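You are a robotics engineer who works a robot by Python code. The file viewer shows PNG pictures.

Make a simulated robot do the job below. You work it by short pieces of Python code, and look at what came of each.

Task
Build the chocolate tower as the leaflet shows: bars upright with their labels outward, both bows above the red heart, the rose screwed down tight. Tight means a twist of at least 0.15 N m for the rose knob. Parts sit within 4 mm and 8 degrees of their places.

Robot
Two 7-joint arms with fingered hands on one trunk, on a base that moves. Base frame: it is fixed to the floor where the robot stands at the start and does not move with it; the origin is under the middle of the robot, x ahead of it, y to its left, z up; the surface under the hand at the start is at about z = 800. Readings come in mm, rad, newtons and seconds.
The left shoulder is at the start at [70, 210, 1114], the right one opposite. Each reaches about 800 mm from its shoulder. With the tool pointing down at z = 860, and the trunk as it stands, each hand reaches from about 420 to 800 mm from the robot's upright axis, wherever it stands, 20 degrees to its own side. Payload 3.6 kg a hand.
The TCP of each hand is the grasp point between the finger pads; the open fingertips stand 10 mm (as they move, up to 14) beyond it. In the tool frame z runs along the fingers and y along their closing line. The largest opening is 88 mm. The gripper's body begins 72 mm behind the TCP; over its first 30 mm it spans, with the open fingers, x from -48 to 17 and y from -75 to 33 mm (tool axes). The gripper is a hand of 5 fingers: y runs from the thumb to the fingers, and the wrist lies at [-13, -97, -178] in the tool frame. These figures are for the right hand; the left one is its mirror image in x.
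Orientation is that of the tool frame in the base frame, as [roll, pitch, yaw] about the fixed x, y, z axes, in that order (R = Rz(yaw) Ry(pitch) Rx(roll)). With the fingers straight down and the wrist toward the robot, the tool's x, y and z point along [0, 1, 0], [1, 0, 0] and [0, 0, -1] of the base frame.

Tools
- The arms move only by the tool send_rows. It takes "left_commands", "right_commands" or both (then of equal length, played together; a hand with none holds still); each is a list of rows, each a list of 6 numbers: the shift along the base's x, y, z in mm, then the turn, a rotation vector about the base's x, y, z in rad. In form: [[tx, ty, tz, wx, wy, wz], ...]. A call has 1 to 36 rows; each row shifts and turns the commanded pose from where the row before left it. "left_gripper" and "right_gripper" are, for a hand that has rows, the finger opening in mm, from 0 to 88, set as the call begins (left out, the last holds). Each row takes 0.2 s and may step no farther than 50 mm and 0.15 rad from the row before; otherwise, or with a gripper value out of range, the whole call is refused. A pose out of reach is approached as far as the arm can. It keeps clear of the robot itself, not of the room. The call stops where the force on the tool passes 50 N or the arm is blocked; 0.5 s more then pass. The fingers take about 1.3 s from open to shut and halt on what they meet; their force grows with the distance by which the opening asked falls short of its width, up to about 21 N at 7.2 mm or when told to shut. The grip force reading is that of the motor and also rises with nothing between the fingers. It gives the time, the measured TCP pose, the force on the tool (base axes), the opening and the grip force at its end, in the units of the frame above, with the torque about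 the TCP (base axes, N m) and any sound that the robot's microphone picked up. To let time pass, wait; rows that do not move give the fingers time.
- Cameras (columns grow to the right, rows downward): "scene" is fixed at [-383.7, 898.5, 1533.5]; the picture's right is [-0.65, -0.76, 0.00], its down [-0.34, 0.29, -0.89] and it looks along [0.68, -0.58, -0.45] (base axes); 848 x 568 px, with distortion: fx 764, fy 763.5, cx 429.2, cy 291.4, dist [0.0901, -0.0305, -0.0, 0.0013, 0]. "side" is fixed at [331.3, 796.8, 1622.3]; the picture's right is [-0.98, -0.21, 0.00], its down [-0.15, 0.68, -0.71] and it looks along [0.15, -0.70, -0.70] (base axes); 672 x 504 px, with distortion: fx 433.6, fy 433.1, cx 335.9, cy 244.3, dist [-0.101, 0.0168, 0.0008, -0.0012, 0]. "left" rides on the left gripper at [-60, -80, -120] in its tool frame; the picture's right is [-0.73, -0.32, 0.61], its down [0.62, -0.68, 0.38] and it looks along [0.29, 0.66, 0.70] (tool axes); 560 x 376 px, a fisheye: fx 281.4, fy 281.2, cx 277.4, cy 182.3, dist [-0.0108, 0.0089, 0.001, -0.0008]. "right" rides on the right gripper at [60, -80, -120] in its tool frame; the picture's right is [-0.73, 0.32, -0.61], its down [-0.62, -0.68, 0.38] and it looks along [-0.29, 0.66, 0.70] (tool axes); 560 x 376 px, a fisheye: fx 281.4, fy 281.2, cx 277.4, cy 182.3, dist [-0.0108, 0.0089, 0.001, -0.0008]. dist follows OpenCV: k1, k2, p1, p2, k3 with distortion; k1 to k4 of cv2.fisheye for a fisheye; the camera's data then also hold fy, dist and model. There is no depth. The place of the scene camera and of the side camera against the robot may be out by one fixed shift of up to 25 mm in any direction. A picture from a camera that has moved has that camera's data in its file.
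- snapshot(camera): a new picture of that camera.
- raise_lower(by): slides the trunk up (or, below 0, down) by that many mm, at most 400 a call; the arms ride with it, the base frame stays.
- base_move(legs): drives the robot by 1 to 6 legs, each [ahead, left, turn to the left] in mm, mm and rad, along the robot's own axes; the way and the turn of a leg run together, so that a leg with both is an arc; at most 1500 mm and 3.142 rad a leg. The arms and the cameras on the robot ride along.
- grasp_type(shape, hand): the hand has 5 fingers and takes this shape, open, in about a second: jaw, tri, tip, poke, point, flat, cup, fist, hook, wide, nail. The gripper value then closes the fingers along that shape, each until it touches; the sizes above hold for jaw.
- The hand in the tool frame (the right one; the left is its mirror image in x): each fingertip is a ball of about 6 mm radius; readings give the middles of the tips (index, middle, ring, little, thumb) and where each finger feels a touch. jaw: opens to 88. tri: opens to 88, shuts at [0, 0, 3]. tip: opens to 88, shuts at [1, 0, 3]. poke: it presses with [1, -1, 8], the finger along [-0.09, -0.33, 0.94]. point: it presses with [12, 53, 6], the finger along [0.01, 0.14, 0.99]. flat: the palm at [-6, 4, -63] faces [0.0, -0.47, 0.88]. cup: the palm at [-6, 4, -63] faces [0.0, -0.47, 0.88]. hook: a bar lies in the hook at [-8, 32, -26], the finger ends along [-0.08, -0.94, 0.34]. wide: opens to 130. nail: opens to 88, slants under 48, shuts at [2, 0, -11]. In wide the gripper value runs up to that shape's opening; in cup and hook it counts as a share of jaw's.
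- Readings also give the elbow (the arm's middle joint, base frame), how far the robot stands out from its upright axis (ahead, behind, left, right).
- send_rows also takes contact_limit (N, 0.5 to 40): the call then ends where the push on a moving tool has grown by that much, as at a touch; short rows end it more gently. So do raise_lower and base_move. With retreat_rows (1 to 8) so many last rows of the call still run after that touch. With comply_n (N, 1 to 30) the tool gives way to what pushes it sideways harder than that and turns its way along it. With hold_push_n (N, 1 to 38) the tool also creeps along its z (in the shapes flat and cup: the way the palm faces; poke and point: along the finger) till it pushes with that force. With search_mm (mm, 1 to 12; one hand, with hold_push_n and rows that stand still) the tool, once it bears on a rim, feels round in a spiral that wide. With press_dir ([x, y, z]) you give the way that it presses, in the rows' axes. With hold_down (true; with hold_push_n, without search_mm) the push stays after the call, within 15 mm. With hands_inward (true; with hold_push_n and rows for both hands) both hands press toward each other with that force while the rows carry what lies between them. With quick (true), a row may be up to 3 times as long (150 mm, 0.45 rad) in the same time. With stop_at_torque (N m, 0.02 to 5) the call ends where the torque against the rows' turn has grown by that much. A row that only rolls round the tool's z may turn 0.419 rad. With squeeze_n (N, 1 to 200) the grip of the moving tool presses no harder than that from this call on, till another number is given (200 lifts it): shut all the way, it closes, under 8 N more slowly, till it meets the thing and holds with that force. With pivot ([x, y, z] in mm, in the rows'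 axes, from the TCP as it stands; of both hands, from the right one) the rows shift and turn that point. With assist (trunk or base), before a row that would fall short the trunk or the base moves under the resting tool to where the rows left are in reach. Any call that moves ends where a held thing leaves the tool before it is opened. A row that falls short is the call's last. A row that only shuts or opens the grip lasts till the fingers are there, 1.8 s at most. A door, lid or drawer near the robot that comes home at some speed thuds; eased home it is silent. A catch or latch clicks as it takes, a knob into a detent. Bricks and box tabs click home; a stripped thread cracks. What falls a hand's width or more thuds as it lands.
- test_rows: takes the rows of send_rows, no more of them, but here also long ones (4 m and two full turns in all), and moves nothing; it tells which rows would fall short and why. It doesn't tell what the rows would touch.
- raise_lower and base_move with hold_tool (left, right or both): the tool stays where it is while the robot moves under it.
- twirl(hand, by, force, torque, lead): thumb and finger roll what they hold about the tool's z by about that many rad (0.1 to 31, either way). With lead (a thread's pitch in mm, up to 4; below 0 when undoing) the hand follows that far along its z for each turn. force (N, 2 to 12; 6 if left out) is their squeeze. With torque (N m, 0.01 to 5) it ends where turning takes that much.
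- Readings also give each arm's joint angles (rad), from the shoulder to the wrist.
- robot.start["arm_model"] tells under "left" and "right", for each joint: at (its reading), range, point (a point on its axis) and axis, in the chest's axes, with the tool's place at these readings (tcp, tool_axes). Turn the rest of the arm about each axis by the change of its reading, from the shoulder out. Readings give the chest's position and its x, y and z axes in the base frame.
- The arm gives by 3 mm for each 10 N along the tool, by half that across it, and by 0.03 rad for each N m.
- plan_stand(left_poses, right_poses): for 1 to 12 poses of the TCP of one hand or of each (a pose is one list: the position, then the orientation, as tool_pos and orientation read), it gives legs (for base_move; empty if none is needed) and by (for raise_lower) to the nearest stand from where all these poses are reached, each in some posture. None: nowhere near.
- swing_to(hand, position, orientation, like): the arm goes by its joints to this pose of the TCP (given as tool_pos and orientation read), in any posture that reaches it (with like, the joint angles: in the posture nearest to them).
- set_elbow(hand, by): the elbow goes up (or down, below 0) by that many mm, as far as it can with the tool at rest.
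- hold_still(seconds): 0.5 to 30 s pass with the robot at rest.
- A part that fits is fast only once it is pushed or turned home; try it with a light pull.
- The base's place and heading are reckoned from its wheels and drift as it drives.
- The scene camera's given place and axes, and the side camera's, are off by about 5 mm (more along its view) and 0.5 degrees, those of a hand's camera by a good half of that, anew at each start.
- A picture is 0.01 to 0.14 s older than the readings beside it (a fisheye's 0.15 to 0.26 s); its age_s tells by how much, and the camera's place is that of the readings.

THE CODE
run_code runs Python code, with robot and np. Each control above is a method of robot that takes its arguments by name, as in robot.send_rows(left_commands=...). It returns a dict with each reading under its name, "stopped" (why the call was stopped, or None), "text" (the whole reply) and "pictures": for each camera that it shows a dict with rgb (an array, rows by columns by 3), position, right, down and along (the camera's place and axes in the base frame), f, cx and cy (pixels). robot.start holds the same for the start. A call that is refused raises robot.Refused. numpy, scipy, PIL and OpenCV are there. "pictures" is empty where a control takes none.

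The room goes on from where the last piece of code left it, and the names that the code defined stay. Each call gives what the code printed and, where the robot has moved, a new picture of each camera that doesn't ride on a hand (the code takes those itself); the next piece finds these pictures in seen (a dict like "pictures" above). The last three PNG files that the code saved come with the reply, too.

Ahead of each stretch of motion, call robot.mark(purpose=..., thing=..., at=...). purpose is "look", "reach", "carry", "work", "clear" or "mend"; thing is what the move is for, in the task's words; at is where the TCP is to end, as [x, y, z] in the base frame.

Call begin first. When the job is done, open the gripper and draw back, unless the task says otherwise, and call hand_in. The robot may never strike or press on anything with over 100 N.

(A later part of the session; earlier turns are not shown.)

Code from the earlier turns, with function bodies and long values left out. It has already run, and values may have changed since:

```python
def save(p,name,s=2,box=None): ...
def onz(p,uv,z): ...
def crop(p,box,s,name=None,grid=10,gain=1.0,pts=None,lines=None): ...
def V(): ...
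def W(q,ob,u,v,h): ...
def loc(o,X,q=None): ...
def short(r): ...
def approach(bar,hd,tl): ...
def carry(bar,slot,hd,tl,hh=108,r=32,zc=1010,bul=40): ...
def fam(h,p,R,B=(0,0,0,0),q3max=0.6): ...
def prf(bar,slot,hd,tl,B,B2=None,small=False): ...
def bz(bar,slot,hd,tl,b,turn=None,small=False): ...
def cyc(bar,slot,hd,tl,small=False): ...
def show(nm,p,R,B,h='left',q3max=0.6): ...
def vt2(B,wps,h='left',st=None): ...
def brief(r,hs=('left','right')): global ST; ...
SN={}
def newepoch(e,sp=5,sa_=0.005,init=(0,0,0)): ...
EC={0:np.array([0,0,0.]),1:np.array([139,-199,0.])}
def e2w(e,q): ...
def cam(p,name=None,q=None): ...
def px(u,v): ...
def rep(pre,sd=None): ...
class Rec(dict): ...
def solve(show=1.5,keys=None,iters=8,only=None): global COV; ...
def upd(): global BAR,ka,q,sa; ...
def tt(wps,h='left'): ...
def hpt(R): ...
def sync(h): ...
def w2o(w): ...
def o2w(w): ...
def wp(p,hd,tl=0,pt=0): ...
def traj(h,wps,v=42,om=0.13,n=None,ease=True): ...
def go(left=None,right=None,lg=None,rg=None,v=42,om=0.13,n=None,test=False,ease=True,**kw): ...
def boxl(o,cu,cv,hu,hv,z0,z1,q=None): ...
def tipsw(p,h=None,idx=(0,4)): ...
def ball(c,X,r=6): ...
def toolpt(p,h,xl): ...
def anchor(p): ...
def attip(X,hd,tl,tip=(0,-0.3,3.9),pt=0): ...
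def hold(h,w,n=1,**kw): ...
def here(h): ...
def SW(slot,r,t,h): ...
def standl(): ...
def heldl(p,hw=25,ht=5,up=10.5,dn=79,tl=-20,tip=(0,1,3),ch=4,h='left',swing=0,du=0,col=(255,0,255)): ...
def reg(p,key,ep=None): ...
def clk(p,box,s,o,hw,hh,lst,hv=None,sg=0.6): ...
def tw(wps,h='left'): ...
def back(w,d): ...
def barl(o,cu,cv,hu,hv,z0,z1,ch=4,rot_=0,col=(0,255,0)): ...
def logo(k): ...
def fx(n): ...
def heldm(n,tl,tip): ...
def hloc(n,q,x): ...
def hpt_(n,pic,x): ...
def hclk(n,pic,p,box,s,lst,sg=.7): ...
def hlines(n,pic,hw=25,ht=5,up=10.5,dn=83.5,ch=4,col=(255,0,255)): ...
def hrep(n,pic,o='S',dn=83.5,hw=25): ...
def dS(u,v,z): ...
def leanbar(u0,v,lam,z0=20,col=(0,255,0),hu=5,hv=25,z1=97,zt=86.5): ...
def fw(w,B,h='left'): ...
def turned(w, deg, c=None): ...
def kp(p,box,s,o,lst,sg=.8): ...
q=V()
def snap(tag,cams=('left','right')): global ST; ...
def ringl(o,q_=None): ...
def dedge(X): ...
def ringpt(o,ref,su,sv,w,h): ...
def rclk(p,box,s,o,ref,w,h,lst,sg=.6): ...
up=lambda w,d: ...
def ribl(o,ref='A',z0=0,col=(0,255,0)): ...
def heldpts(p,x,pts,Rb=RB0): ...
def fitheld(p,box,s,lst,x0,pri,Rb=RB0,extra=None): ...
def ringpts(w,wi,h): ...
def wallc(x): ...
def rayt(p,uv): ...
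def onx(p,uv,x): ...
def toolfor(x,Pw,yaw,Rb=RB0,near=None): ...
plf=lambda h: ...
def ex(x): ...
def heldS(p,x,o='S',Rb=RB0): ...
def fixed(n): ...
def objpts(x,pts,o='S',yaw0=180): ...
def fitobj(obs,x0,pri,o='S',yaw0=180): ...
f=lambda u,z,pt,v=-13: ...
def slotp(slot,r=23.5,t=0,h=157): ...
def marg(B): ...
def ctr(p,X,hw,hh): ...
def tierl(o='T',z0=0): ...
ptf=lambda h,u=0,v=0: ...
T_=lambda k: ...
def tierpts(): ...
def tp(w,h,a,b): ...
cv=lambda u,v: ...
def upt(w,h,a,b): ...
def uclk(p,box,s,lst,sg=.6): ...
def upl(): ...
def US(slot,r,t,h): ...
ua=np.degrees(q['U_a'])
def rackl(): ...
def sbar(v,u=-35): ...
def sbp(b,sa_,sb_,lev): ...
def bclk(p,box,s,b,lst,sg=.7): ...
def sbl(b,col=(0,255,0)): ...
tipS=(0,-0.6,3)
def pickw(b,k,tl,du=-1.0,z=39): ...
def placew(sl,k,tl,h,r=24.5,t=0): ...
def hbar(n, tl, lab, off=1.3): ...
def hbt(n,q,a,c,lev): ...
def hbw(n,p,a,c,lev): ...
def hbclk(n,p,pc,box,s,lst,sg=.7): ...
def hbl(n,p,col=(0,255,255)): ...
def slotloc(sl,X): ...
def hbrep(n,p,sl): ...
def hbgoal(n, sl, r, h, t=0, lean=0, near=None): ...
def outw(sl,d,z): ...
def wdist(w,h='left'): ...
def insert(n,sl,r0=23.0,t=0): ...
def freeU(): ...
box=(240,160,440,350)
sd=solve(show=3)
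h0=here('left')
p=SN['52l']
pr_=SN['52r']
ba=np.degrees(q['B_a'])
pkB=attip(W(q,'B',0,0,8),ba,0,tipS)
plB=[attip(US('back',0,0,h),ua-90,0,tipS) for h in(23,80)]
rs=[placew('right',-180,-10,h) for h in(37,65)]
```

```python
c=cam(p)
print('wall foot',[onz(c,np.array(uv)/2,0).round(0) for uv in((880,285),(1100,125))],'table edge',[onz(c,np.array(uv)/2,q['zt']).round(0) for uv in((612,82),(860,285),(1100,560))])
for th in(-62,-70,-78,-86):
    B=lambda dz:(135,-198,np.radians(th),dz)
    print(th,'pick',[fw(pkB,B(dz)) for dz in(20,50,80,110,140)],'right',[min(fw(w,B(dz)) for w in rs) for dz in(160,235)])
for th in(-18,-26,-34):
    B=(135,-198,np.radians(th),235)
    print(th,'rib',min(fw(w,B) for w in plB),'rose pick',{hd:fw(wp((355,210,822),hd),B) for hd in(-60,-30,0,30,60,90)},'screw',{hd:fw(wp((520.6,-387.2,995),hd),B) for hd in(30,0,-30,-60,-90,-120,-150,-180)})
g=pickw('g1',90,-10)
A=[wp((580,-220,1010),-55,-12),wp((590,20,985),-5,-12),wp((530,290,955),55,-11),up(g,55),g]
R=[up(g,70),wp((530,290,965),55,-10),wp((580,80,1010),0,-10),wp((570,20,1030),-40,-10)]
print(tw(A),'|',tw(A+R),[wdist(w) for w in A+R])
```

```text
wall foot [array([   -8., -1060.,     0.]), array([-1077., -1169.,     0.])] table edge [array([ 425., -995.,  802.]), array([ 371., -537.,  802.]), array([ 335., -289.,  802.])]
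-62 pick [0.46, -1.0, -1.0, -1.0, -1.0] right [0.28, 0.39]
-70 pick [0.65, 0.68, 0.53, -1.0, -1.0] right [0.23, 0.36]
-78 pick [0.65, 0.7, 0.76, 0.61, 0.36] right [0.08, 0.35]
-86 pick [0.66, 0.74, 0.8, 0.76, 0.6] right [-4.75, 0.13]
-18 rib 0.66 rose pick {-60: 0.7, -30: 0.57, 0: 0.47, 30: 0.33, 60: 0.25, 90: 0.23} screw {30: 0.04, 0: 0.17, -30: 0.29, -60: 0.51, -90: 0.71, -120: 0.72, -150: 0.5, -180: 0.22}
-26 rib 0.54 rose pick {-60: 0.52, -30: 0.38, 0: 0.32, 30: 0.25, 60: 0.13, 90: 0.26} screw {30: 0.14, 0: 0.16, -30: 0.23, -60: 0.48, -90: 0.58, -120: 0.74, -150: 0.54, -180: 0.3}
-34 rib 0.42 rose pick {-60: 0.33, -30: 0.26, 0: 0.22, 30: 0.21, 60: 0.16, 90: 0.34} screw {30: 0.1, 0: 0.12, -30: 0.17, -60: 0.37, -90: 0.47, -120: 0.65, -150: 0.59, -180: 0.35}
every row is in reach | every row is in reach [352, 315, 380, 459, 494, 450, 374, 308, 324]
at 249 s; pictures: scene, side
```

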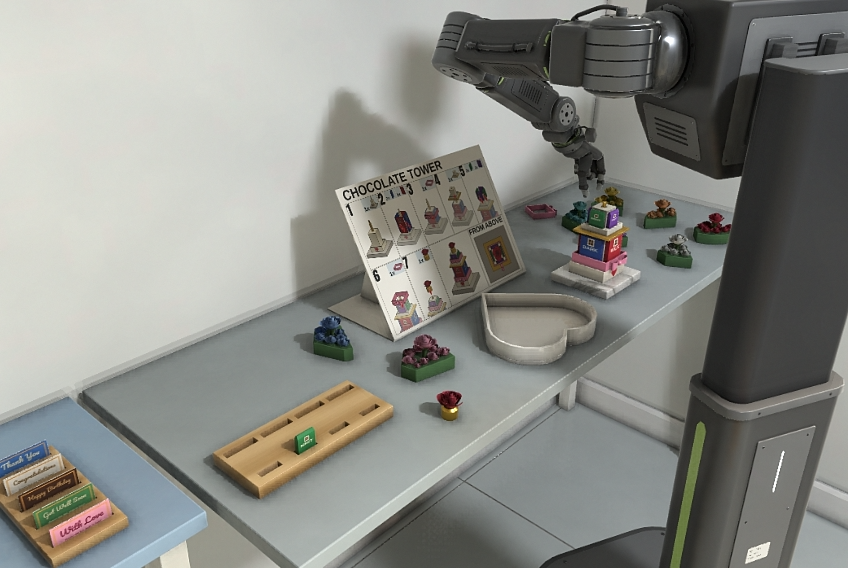

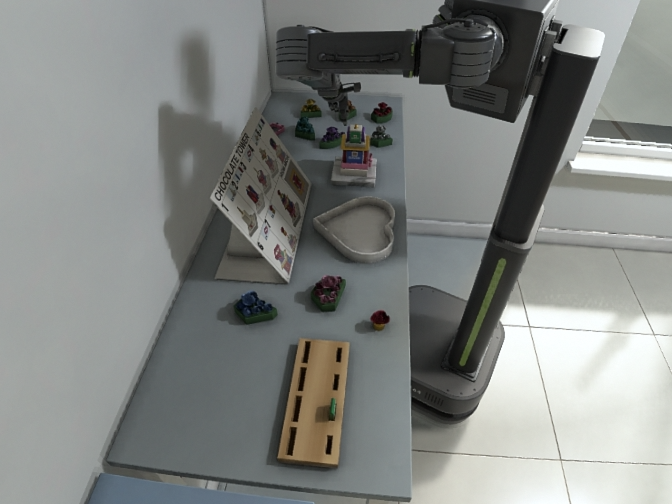

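```python
freeU()
robot.mark(purpose='reach',thing='small green bar',at=[round(float(x),1) for x in w2o(g)[:3]])
r=go(left=A[:-1]+[up(g,28)],lg=42,v=42,om=.135)
snap('53',('left',));p=SN['53l']
box=(265,190,375,330)
crop(cam(p),box,7,'a.png',gain=1.3);crop(cam(p),box,7,'b.png',gain=1.3,lines=rackl()+sbl('g1'),pts=tipsw(p))
```

```text
stopped: None | t 256.4 base [134.6, -197.7, -0.306] chest [137.8, -200.3, 1348.3]
  left [406.8, 431.9, 870.9] [-3.136, 0.174, -3.014] F [0.0, 0.0, -0.2] M [0.0, 0.01, 0.02] w 41.7 gf 0.1 q [-0.689, 0.38, 0.922, 1.511, 0.169, -1.002, 1.407]
   > left joints allow a turn about the tool's z of: [0.873, -0.524]
  err left [ 0.3  1.6 -1.3] [-0.32 -0.01  0.04] tips [[-0.3, 26.5, 3.2], [0.5, -27.8, 2.1]]
  pic 53l vs last reading [-1.  -1.8  0.6]
at 256 s; pictures: scene, side, a.png, b.png
```

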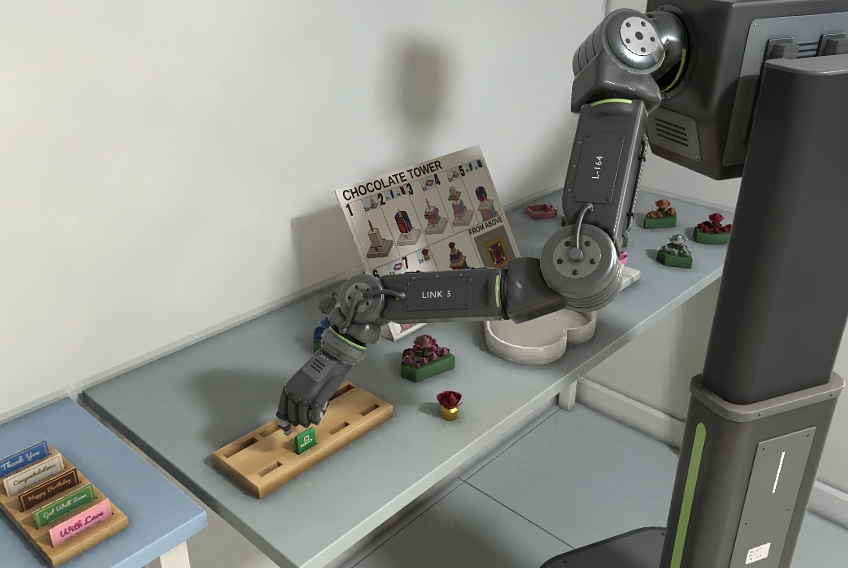

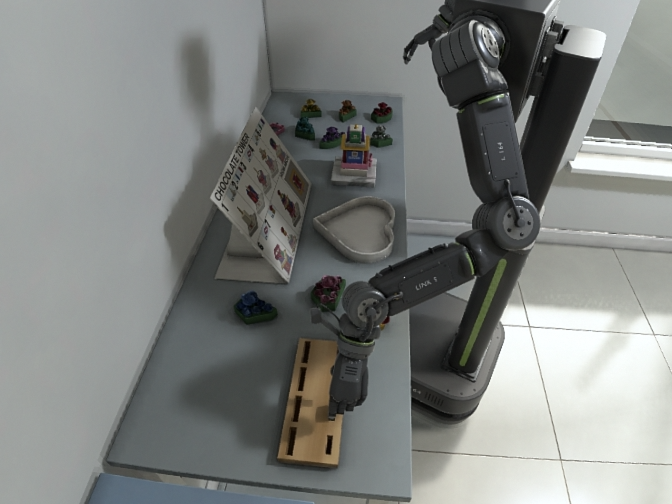

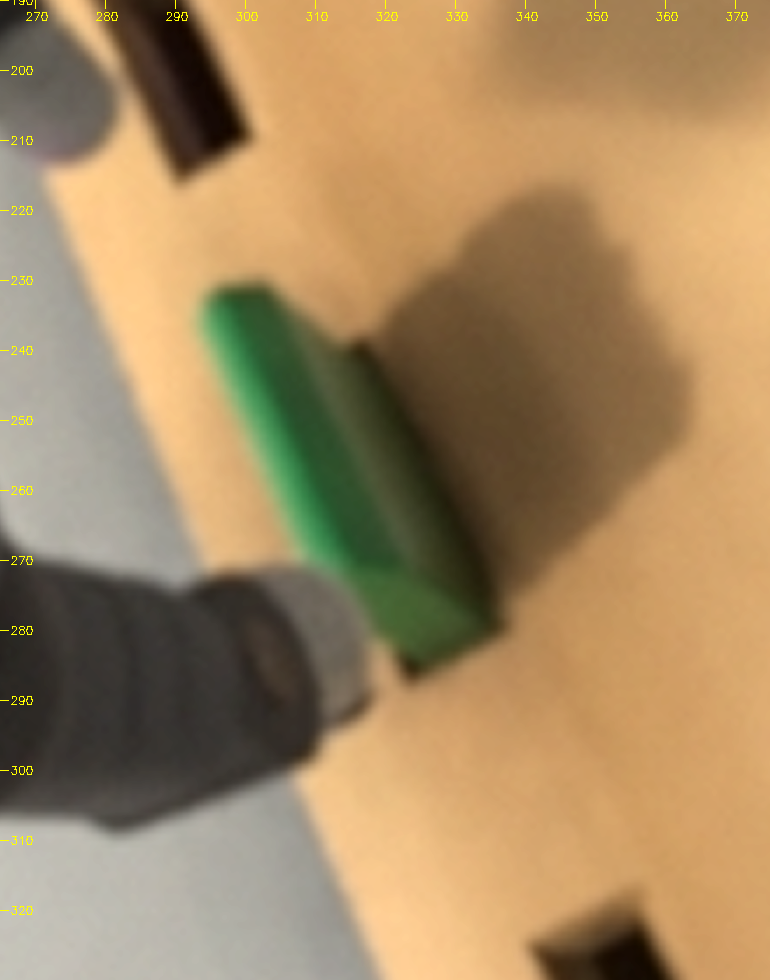

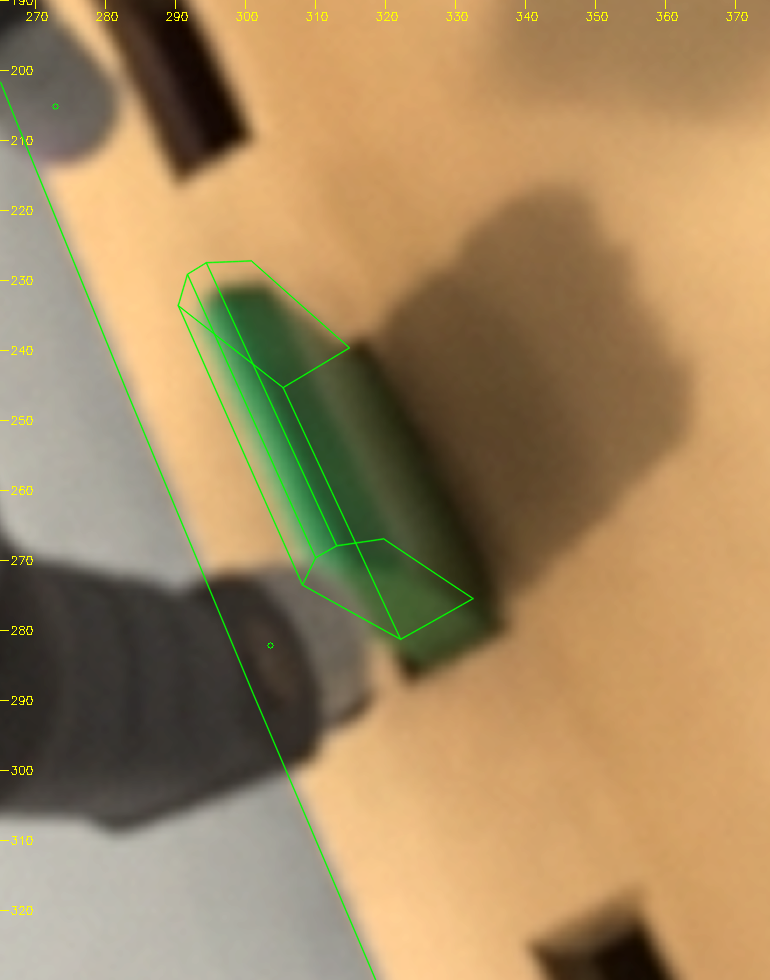

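```python
bclk(p,box,7,'g1',[(-1,1,'top',204,300),(1,1,'top',224,288),(1,1,'ch',268,284),(1,-1,'top',355,570),(1,-1,'ch',402,565),(1,-1,'base',494,624),(-1,-1,'base',418,666)])
sd=solve(show=3);rep(('g1_','53'),sd);upd()
anchor(p);g=pickw('g1',90,-10,du=-.6)
r=go(left=[up(g,16),g],v=8)
r=hold('left',0,squeeze_n=12)
snap('54',('left',));p=SN['54l']
box=(240,170,380,310)
crop(cam(p),box,7,'a.png',gain=1.3,lines=sbl('g1'),pts=tipsw(p))
print(loc('K',tipsw(p)).round(1))
h0=here('left');tl=-10
M=wp((525,72,1045),-45,tl)
R=[up(h0,70),wp((520,300,965),55,tl),wp((545,150,1020),-5,tl),M]
after=[turned(w,-60,c=np.array([135,-198,0])) for w in(wp(W(q,'U',5,-34,240),-145,tl),placew('right',-180,tl,85,34),placew('right',-180,tl,36))]
print(tw([up(h0,26)]+R),'|',tw([up(h0,26)]+R+after),[wdist(w) for w in R+after])
```

```text
{'g1_u': (-34.9, 0.4), 'g1_v': (31.3, 0.5), 'g1_l': (-0.0, 0.0106), '53l_p0': (-0.3, 0.6), '53l_r0': (-0.0011, 0.0017), '53l_p1': (1.7, 0.6), '53l_r1': (0.0007, 0.0017), '53l_p2': (0.7, 0.8), '53l_r2': (-0.0001, 0.0018)}
anchor shift [-1.03  1.58  0.16  0.16 -0.1   0.16]
stopped: None | t 257.9 base [134.6, -197.7, -0.306] chest [137.9, -200.3, 1348.3]
  left [406.7, 429.0, 843.9] [3.14, 0.17, -3.014] F [-0.5, 0.5, -0.5] M [-0.01, 0.02, 0.0] w 41.7 gf 0.0 q [-0.635, 0.372, 0.885, 1.422, 0.11, -0.937, 1.421]
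   > left joints allow a turn about the tool's z of: [2.094, -0.698]
  err left [-0.3 -0.9 -0.4] [0.06 0.27 0.11] tips [[-0.3, 26.5, 3.2], [0.5, -27.8, 2.1]]
stopped: None | t 259.6 base [134.6, -197.7, -0.306] chest [137.8, -200.2, 1348.3]
  left [406.9, 429.0, 843.9] [3.14, 0.17, -3.014] F [0.3, 1.2, -0.4] M [-0.02, 0.0, 0.02] w 28.2 gf 12.5 q [-0.635, 0.374, 0.885, 1.422, 0.11, -0.937, 1.421]
   > left_mean force: [-0.05, 0.03, -0.03]
   > left_touch: [[0.3, 16.1, 2.1], -, -, -, [0.1, -15.6, 2.2]]
   > right_mean force: [-0.06, 0.02, 0.02]
   > left joints allow a turn about the tool's z of: [2.094, -0.698]
  tips [[-0.2, 19.2, 3.6], [-0.6, -20.8, 2.1]]
  pic 54l vs last reading [-0.2 -0.1 -0.6]
[[-35.7  50.2  37.4]
 [-35.5  10.2  39. ]]
every row is in reach | every row is in reach [449, 376, 329, 320, 357, 393, 410]
at 260 s; pictures: scene, side, a.png
```

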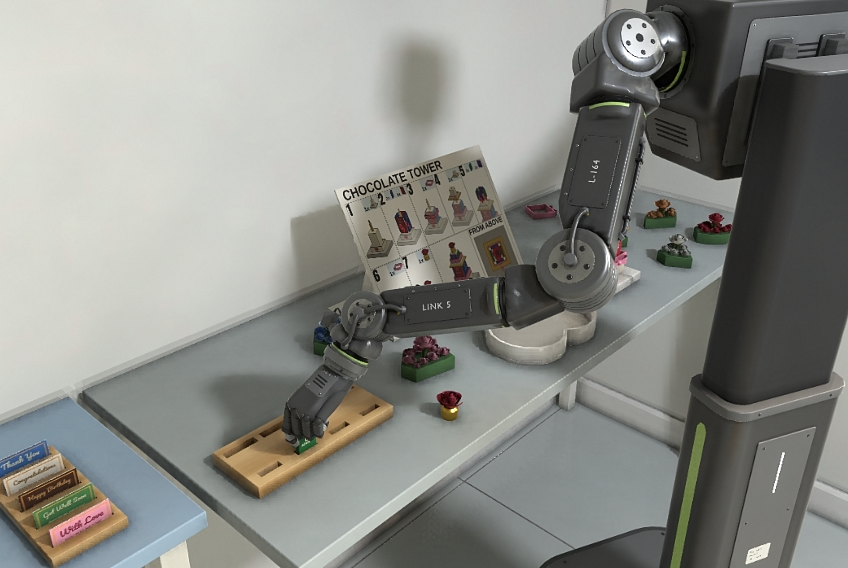

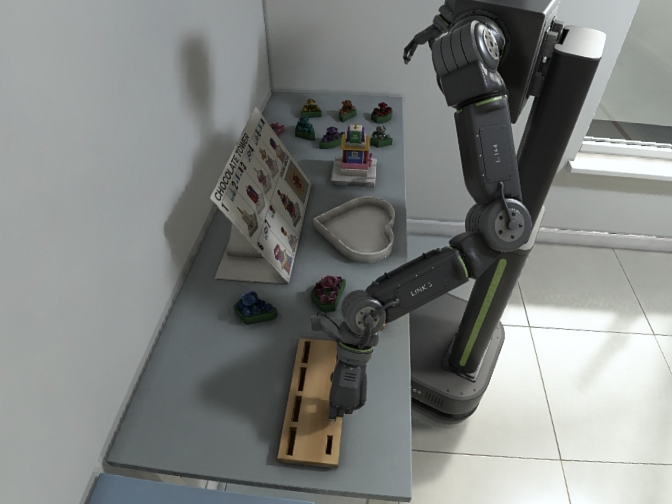

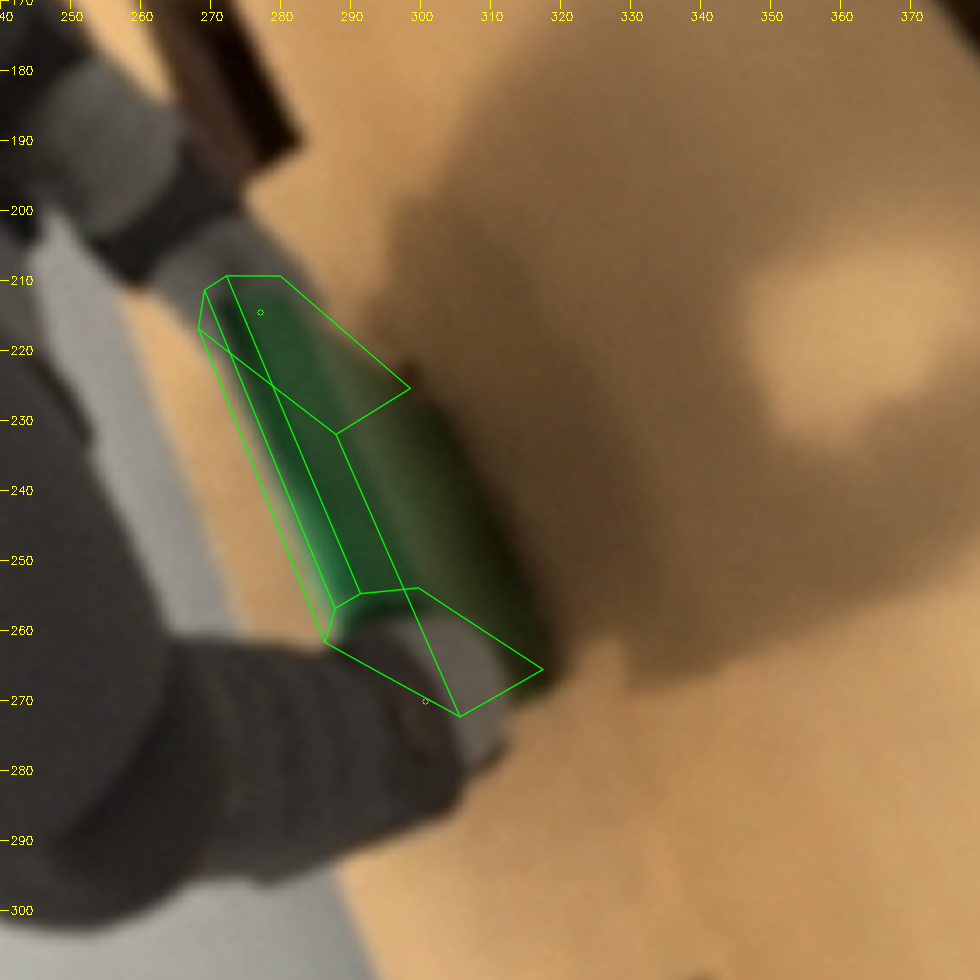

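```python
robot.mark(purpose='carry',thing='small green bar',at=[round(float(x),1) for x in w2o(placew('right',-180,tl,38))[:3]])
r=go(left=[up(h0,26)],v=8)
r=go(left=R,v=42,om=.135)
E=np.array(r['left_elbow']);rad=np.hypot(E[0]-135,E[1]+198);print(E,rad)
assert rad<560 and E[2]>1080 and r['left_gripper_force']>8
r=robot.base_move(legs=[[0,0,float(np.radians(-60))]]);brief(r)
EP=4;EC[4]=np.array([*r['robot x, y, heading'][:2],0.]);newepoch(4,6,0.02,(0,0,-0.025));sync('left');sync('right')
snap('55',('left',));p=SN['55l']
crop(cam(p),(0,0,560,376),2,'a.png',grid=50,lines=standl()+upl())
print(here('left'))
```

```text
stopped: None | t 261.2 base [134.6, -197.7, -0.306] chest [137.9, -200.3, 1348.3]
  left [407.6, 427.5, 869.0] [3.14, 0.17, -3.014] F [0.6, 0.5, 0.6] M [-0.01, -0.01, 0.02] w 28.0 gf 11.8 q [-0.674, 0.367, 0.918, 1.518, 0.141, -1.011, 1.405]
   > left_touch: [[-0.3, 15.9, 3.0], -, -, -, [-0.3, -16.2, 1.4]]
   > left joints allow a turn about the tool's z of: [0.873, -0.524]
  err left [ 0.6 -2.4 -1.3] [0.06 0.27 0.11] tips [[-0.2, 19.2, 3.6], [-0.6, -20.8, 2.1]]
stopped: None | t 266.0 base [134.6, -197.7, -0.306] chest [137.7, -198.5, 1349.5]
  left [521.4, 72.9, 1044.6] [-3.136, 0.176, 0.799] F [0.1, -0.4, -0.4] M [-0.02, 0.03, -0.02] w 27.2 gf 12.5 q [-0.869, 0.782, 0.784, 2.225, 1.475, -1.162, -0.449]
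   > left_touch: [[0.6, 15.8, 2.6], -, -, -, [0.7, -15.9, 1.5]]
   > left joints allow a turn about the tool's z of: [2.967, -0.873]
  err left [-0.8 -2.6 -0.4] [0.16 0.28 0.23] tips [[-0.2, 19.2, 3.6], [-0.6, -20.8, 2.1]]
[ 200.1  243.3 1203.8] 446.07589040431225
stopped: None | t 268.9 base [137.1, -198.8, -1.326] chest [136.5, -199.8, 1349.7]
  left [567.9, -388.4, 1044.5] [3.139, 0.174, -0.234] F [-0.3, 0.4, -0.5] M [-0.01, -0.02, 0.0] w 27.5 gf 12.2 q [-0.869, 0.778, 0.785, 2.225, 1.478, -1.159, -0.456]
  right [-156.7, -634.5, 1082.9] [3.141, 0.002, 0.757] F [-0.2, 0.0, -0.1] M [-0.03, -0.02, 0.0] w 87.9 gf 0.1 q [-0.288, 2.3, -0.674, 2.197, -1.887, -0.265, -2.737]
   > left_touch: [[-0.1, 15.8, 3.3], -, -, -, [0.2, -16.0, 2.8]]
  pic 55l vs last reading [ 2.  -1.3  1.8]
[ 5.63025876e+02 -3.99109631e+02  1.04450000e+03 -1.04839607e+02
 -9.96946564e+00 -1.48548108e-01]
at 269 s; pictures: scene, side, a.png
```

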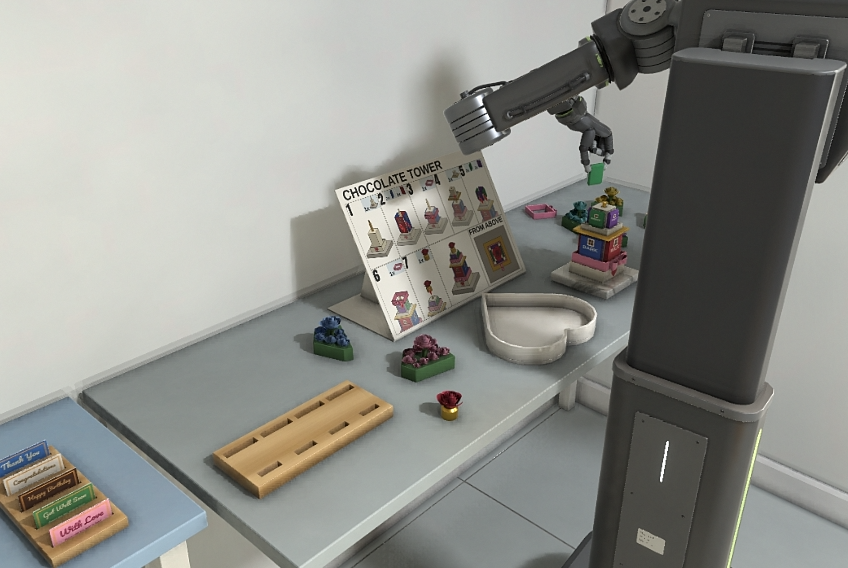

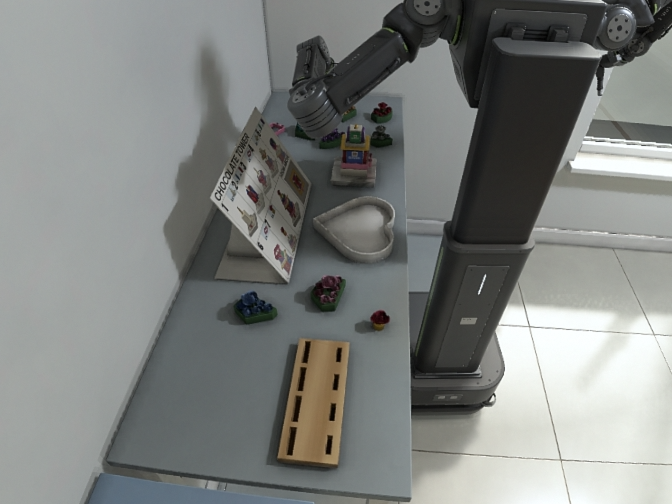

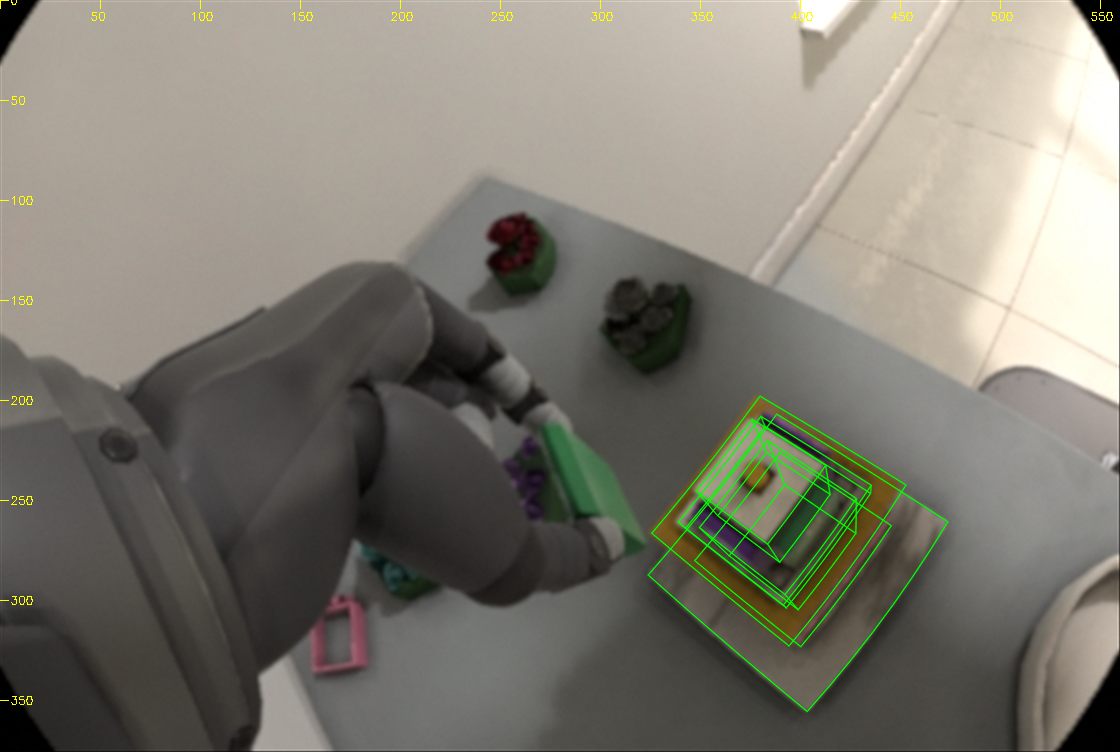

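```python
r=go(left=[wp(W(q,'U',14,-36,232),-148,tl),placew('right',-180,tl,85,35),placew('right',-180,tl,61,29)],v=25,om=.125)
snap('56',('left',));p=SN['56l']
box=(240,160,440,350)
crop(cam(p),box,5,'a.png',gain=1.3);crop(cam(p),box,5,'b.png',gain=1.3,lines=upl()+standl()[-1:]);crop(cam(p),(260,195,350,295),9,'c.png',gain=1.6)
```

```text
stopped: None | t 272.0 base [137.1, -198.8, -1.326] chest [137.0, -200.8, 1348.8]
  left [531.2, -408.9, 983.6] [-3.141, 0.177, -1.424] F [0.6, -0.2, 0.8] M [0.0, -0.01, 0.02] w 27.4 gf 12.0 q [-0.127, 1.333, -0.323, 1.883, 1.89, -1.255, -1.436]
   > left_touch: [[-0.1, 16.3, 2.8], -, -, -, [0.9, -16.5, 1.8]]
   > left joints allow a turn about the tool's z of: [0.175, -1.745]
  err left [ 2.5 -2.2 -0.9] [ 0.14 -0.01  0.12] tips [[-0.2, 19.2, 3.6], [1.1, -19.6, 2.3]]
  pic 56l vs last reading [-1.4 -0.9  0.3]
at 272 s; pictures: scene, side, a.png, b.png, c.png
```

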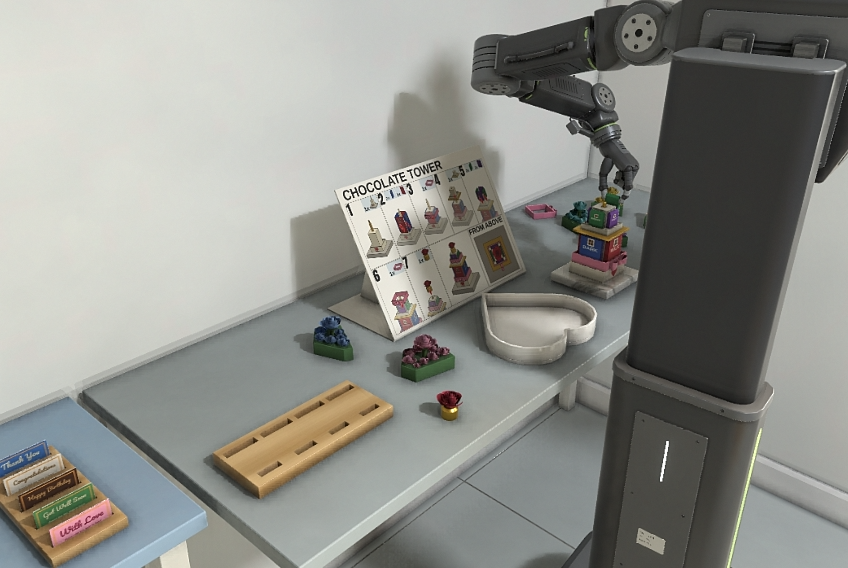

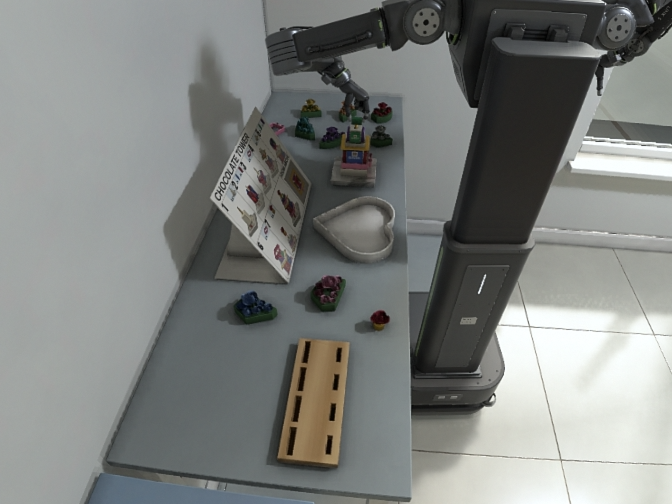

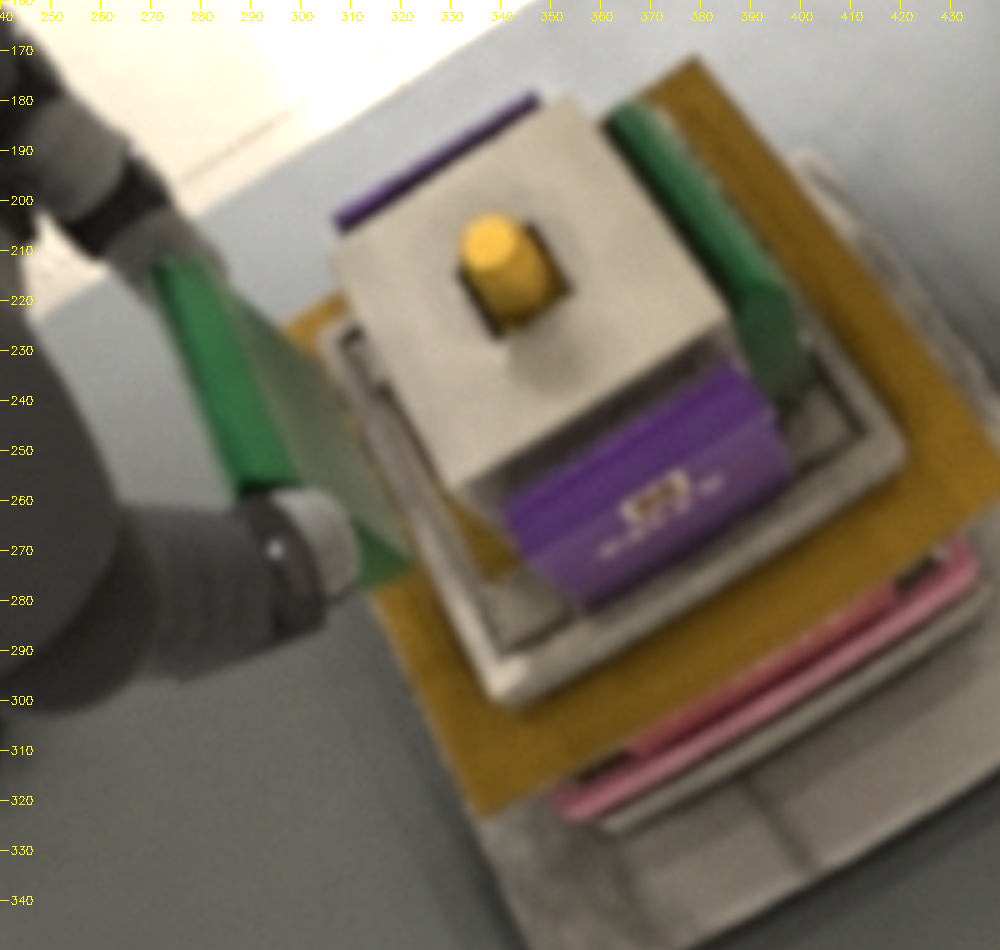

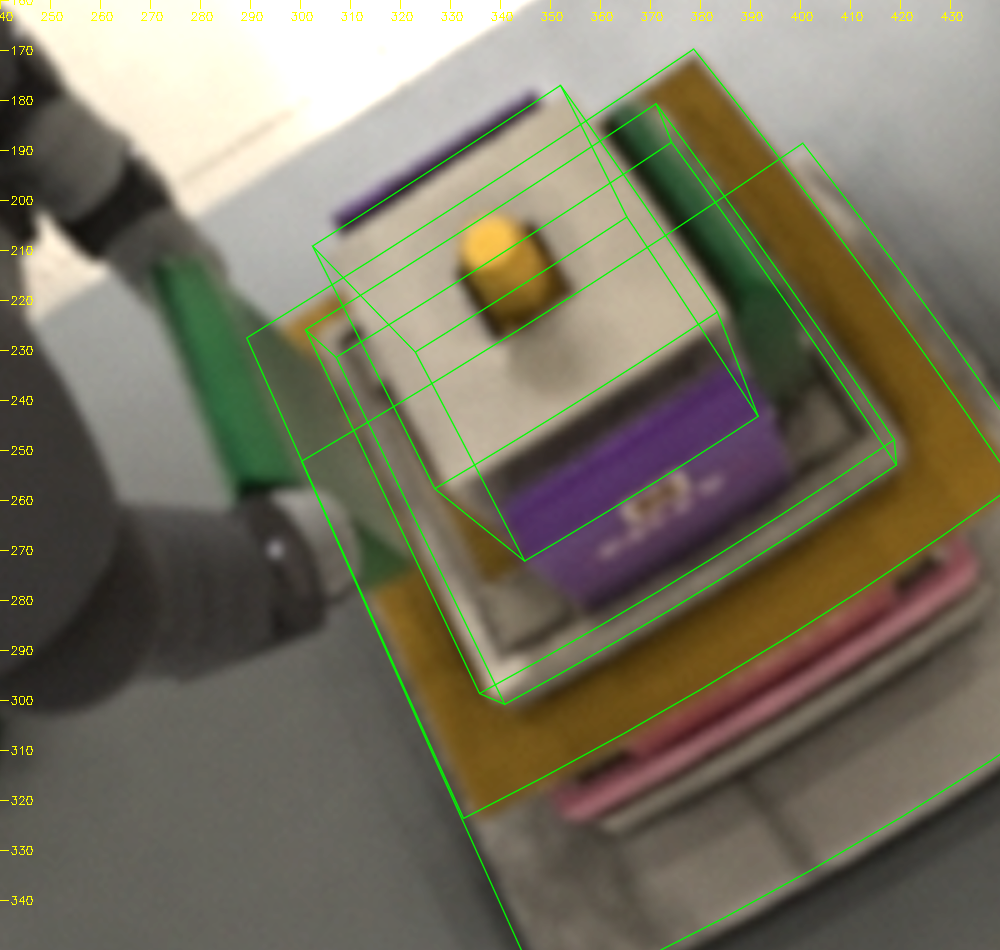

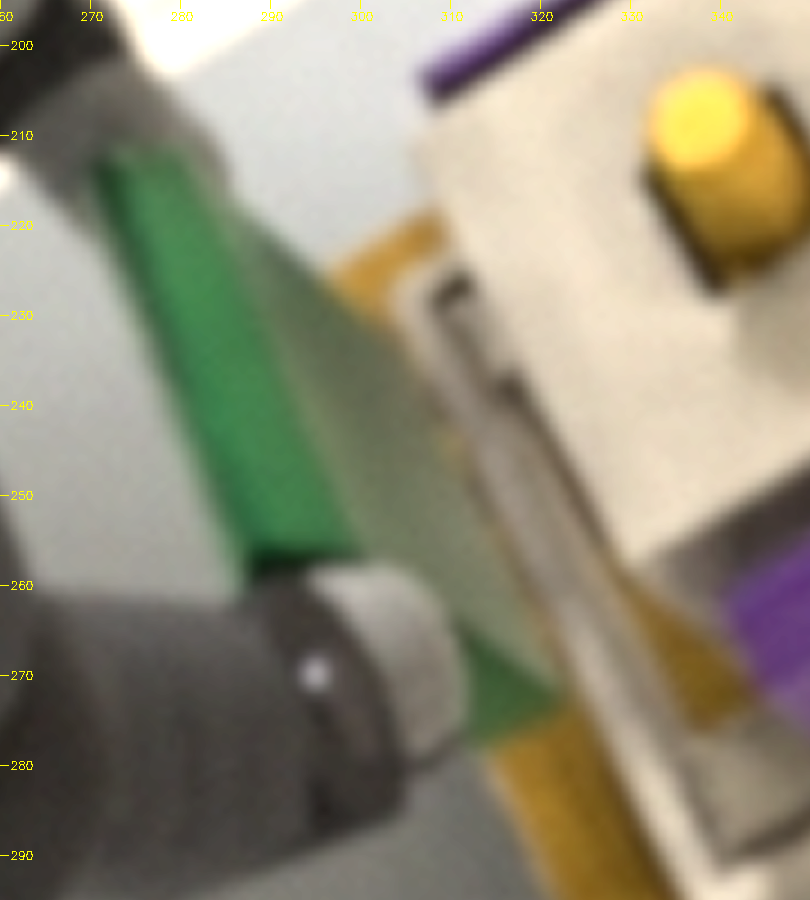

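```python
hbar('s4',-10,1,1.0)
uclk(p,box,5,[('pl','t',-1,1,696,54),('pl','t',1,-1,476,822),('c','ch',-1,1,567,92),('c','ch',1,1,727,313),('c','ch',1,-1,447,488),('c','ch',-1,-1,326,252),('wi','wh',1,1,867,432),('wi','wh',1,-1,497,660),('wi','wh',-1,-1,336,336),('w','wh',1,-1,490,696)])
clk(p,box,5,'S','pl','ph',[(-1,1,803,146)])
bb=(260,195)
hbclk('s4',p,p,bb,9,[(-1,1,'top',118,152),(-1,1,'ch',185,148),(-1,-1,'top',275,550),(-1,-1,'ch',352,547),(-1,-1,'low',570,700),(1,-1,'low',470,752),(-1,1,'low',415,372)])
sd=solve(show=2.5);rep(('s4','56l','U_','e4'),sd);upd();hbrep('s4',p,'right')
crop(cam(p),(260,195,350,295),9,'b.png',gain=1.5,lines=upl()+hbl('s4',p))
print(here('left'),hbgoal('s4','right',23,24))
```

```text
resid 0r right S pl ph -1 1 [2.8 0.9]
  resid 28l left S w ph 1 1 [ 0.5 -2.8]
{'U_x': (520.4, 0.8), 'U_y': (-386.7, 0.8), 'U_a': (0.1233, 0.0097), 'U_z': (118.1, 0.5), 'e4x': (0.2, 1.9), 'e4y': (1.0, 3.2), 'e4a': (-0.0294, 0.009), '56l_p0': (0.0, 1.0), '56l_r0': (-0.0004, 0.0017), '56l_p1': (0.0, 1.0), '56l_r1': (-0.0004, 0.0017), '56l_p2': (0.7, 0.7), '56l_r2': (0.0004, 0.0017), 's4p0': (-2.1, 0.4), 's4r0': (0.0, 0.0094), 's4p1': (-0.2, 0.4), 's4r1': (0.0, 0.0089), 's4p2': (-6.6, 0.7), 's4r2': (0.0, 0.0106)}
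top [[32.4, -16.0, 70.9], [33.0, 14.7, 71.3]]
low [[33.0, -15.6, 28.3], [33.6, 15.1, 28.7]]
tips [[32.7, -20.0, 60.7], [34.5, 18.7, 61.8]]
[ 522.64397592 -417.10362413  984.54517198 -173.40206566  -10.
    0.        ] [ 5.23047698e+02 -4.10387217e+02  9.80112260e+02 -1.72470938e+02
 -1.09550458e+01 -6.20323043e-01]
at 272 s; pictures: b.png
```

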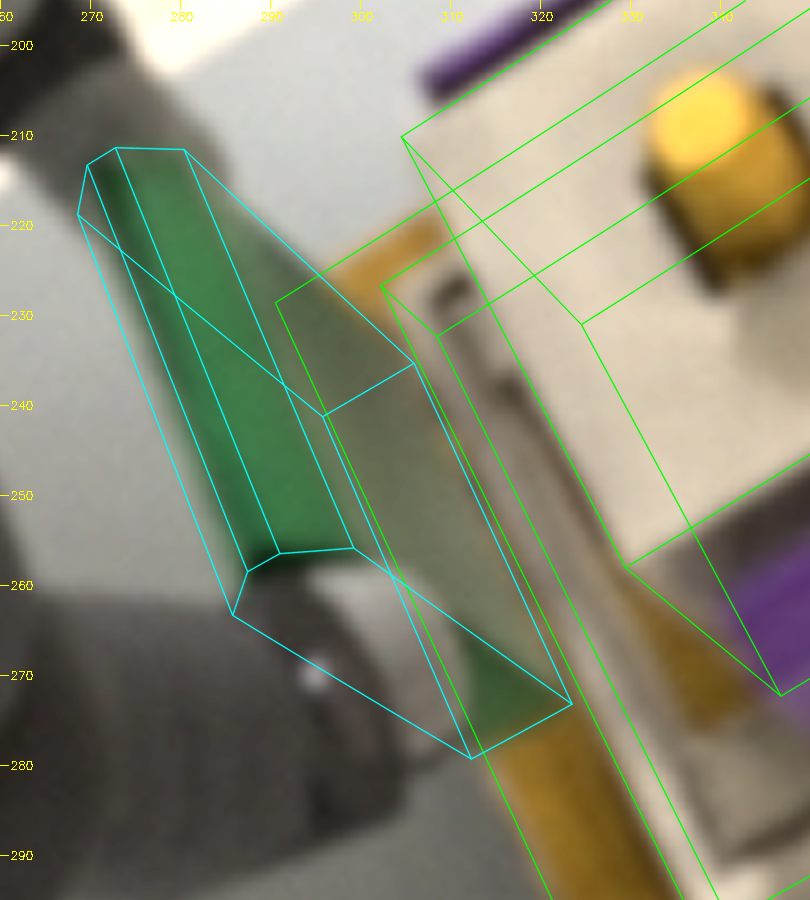

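```python
anchor(p)
r=go(left=[hbgoal('s4','right',26.5,25.5),hbgoal('s4','right',23.4,21)],v=4,om=.02,contact_limit=2.5)
snap('57',('left',));p=SN['57l']
box=(240,150,440,340)
crop(cam(p),box,5,'a.png',gain=1.3);crop(cam(p),box,5,'b.png',gain=1.3,lines=upl()+hbl('s4',p));hbrep('s4',p,'right')
```

```text
anchor shift [ 1.09 -3.04  0.08  0.04 -0.13 -0.02]
stopped: None | t 274.0 base [137.1, -198.8, -1.326] chest [137.0, -200.9, 1348.8]
  left [530.3, -397.8, 975.5] [3.131, 0.189, -1.408] F [-0.1, -0.2, -0.6] M [-0.01, 0.03, 0.01] w 27.4 gf 11.6 q [-0.188, 1.36, -0.312, 1.885, 1.922, -1.21, -1.461]
   > left_touch: [[0.5, 16.1, 3.2], -, -, -, [1.4, -16.1, 1.5]]
   > left joints allow a turn about the tool's z of: [0.349, -1.745]
  err left [ 1.3  2.5 -1.6] [-0.12 -0.03  0.11] tips [[-0.2, 19.2, 3.6], [1.1, -19.6, 2.3]]
  pic 57l vs last reading [ 0.1 -0.6  1.1]
top [[21.7, -13.6, 63.1], [21.7, 17.1, 63.1]]
low [[21.9, -13.6, 20.5], [21.8, 17.2, 20.5]]
tips [[21.9, -17.8, 52.9], [22.9, 21.1, 53.6]]
at 274 s; pictures: scene, side, a.png, b.png
```

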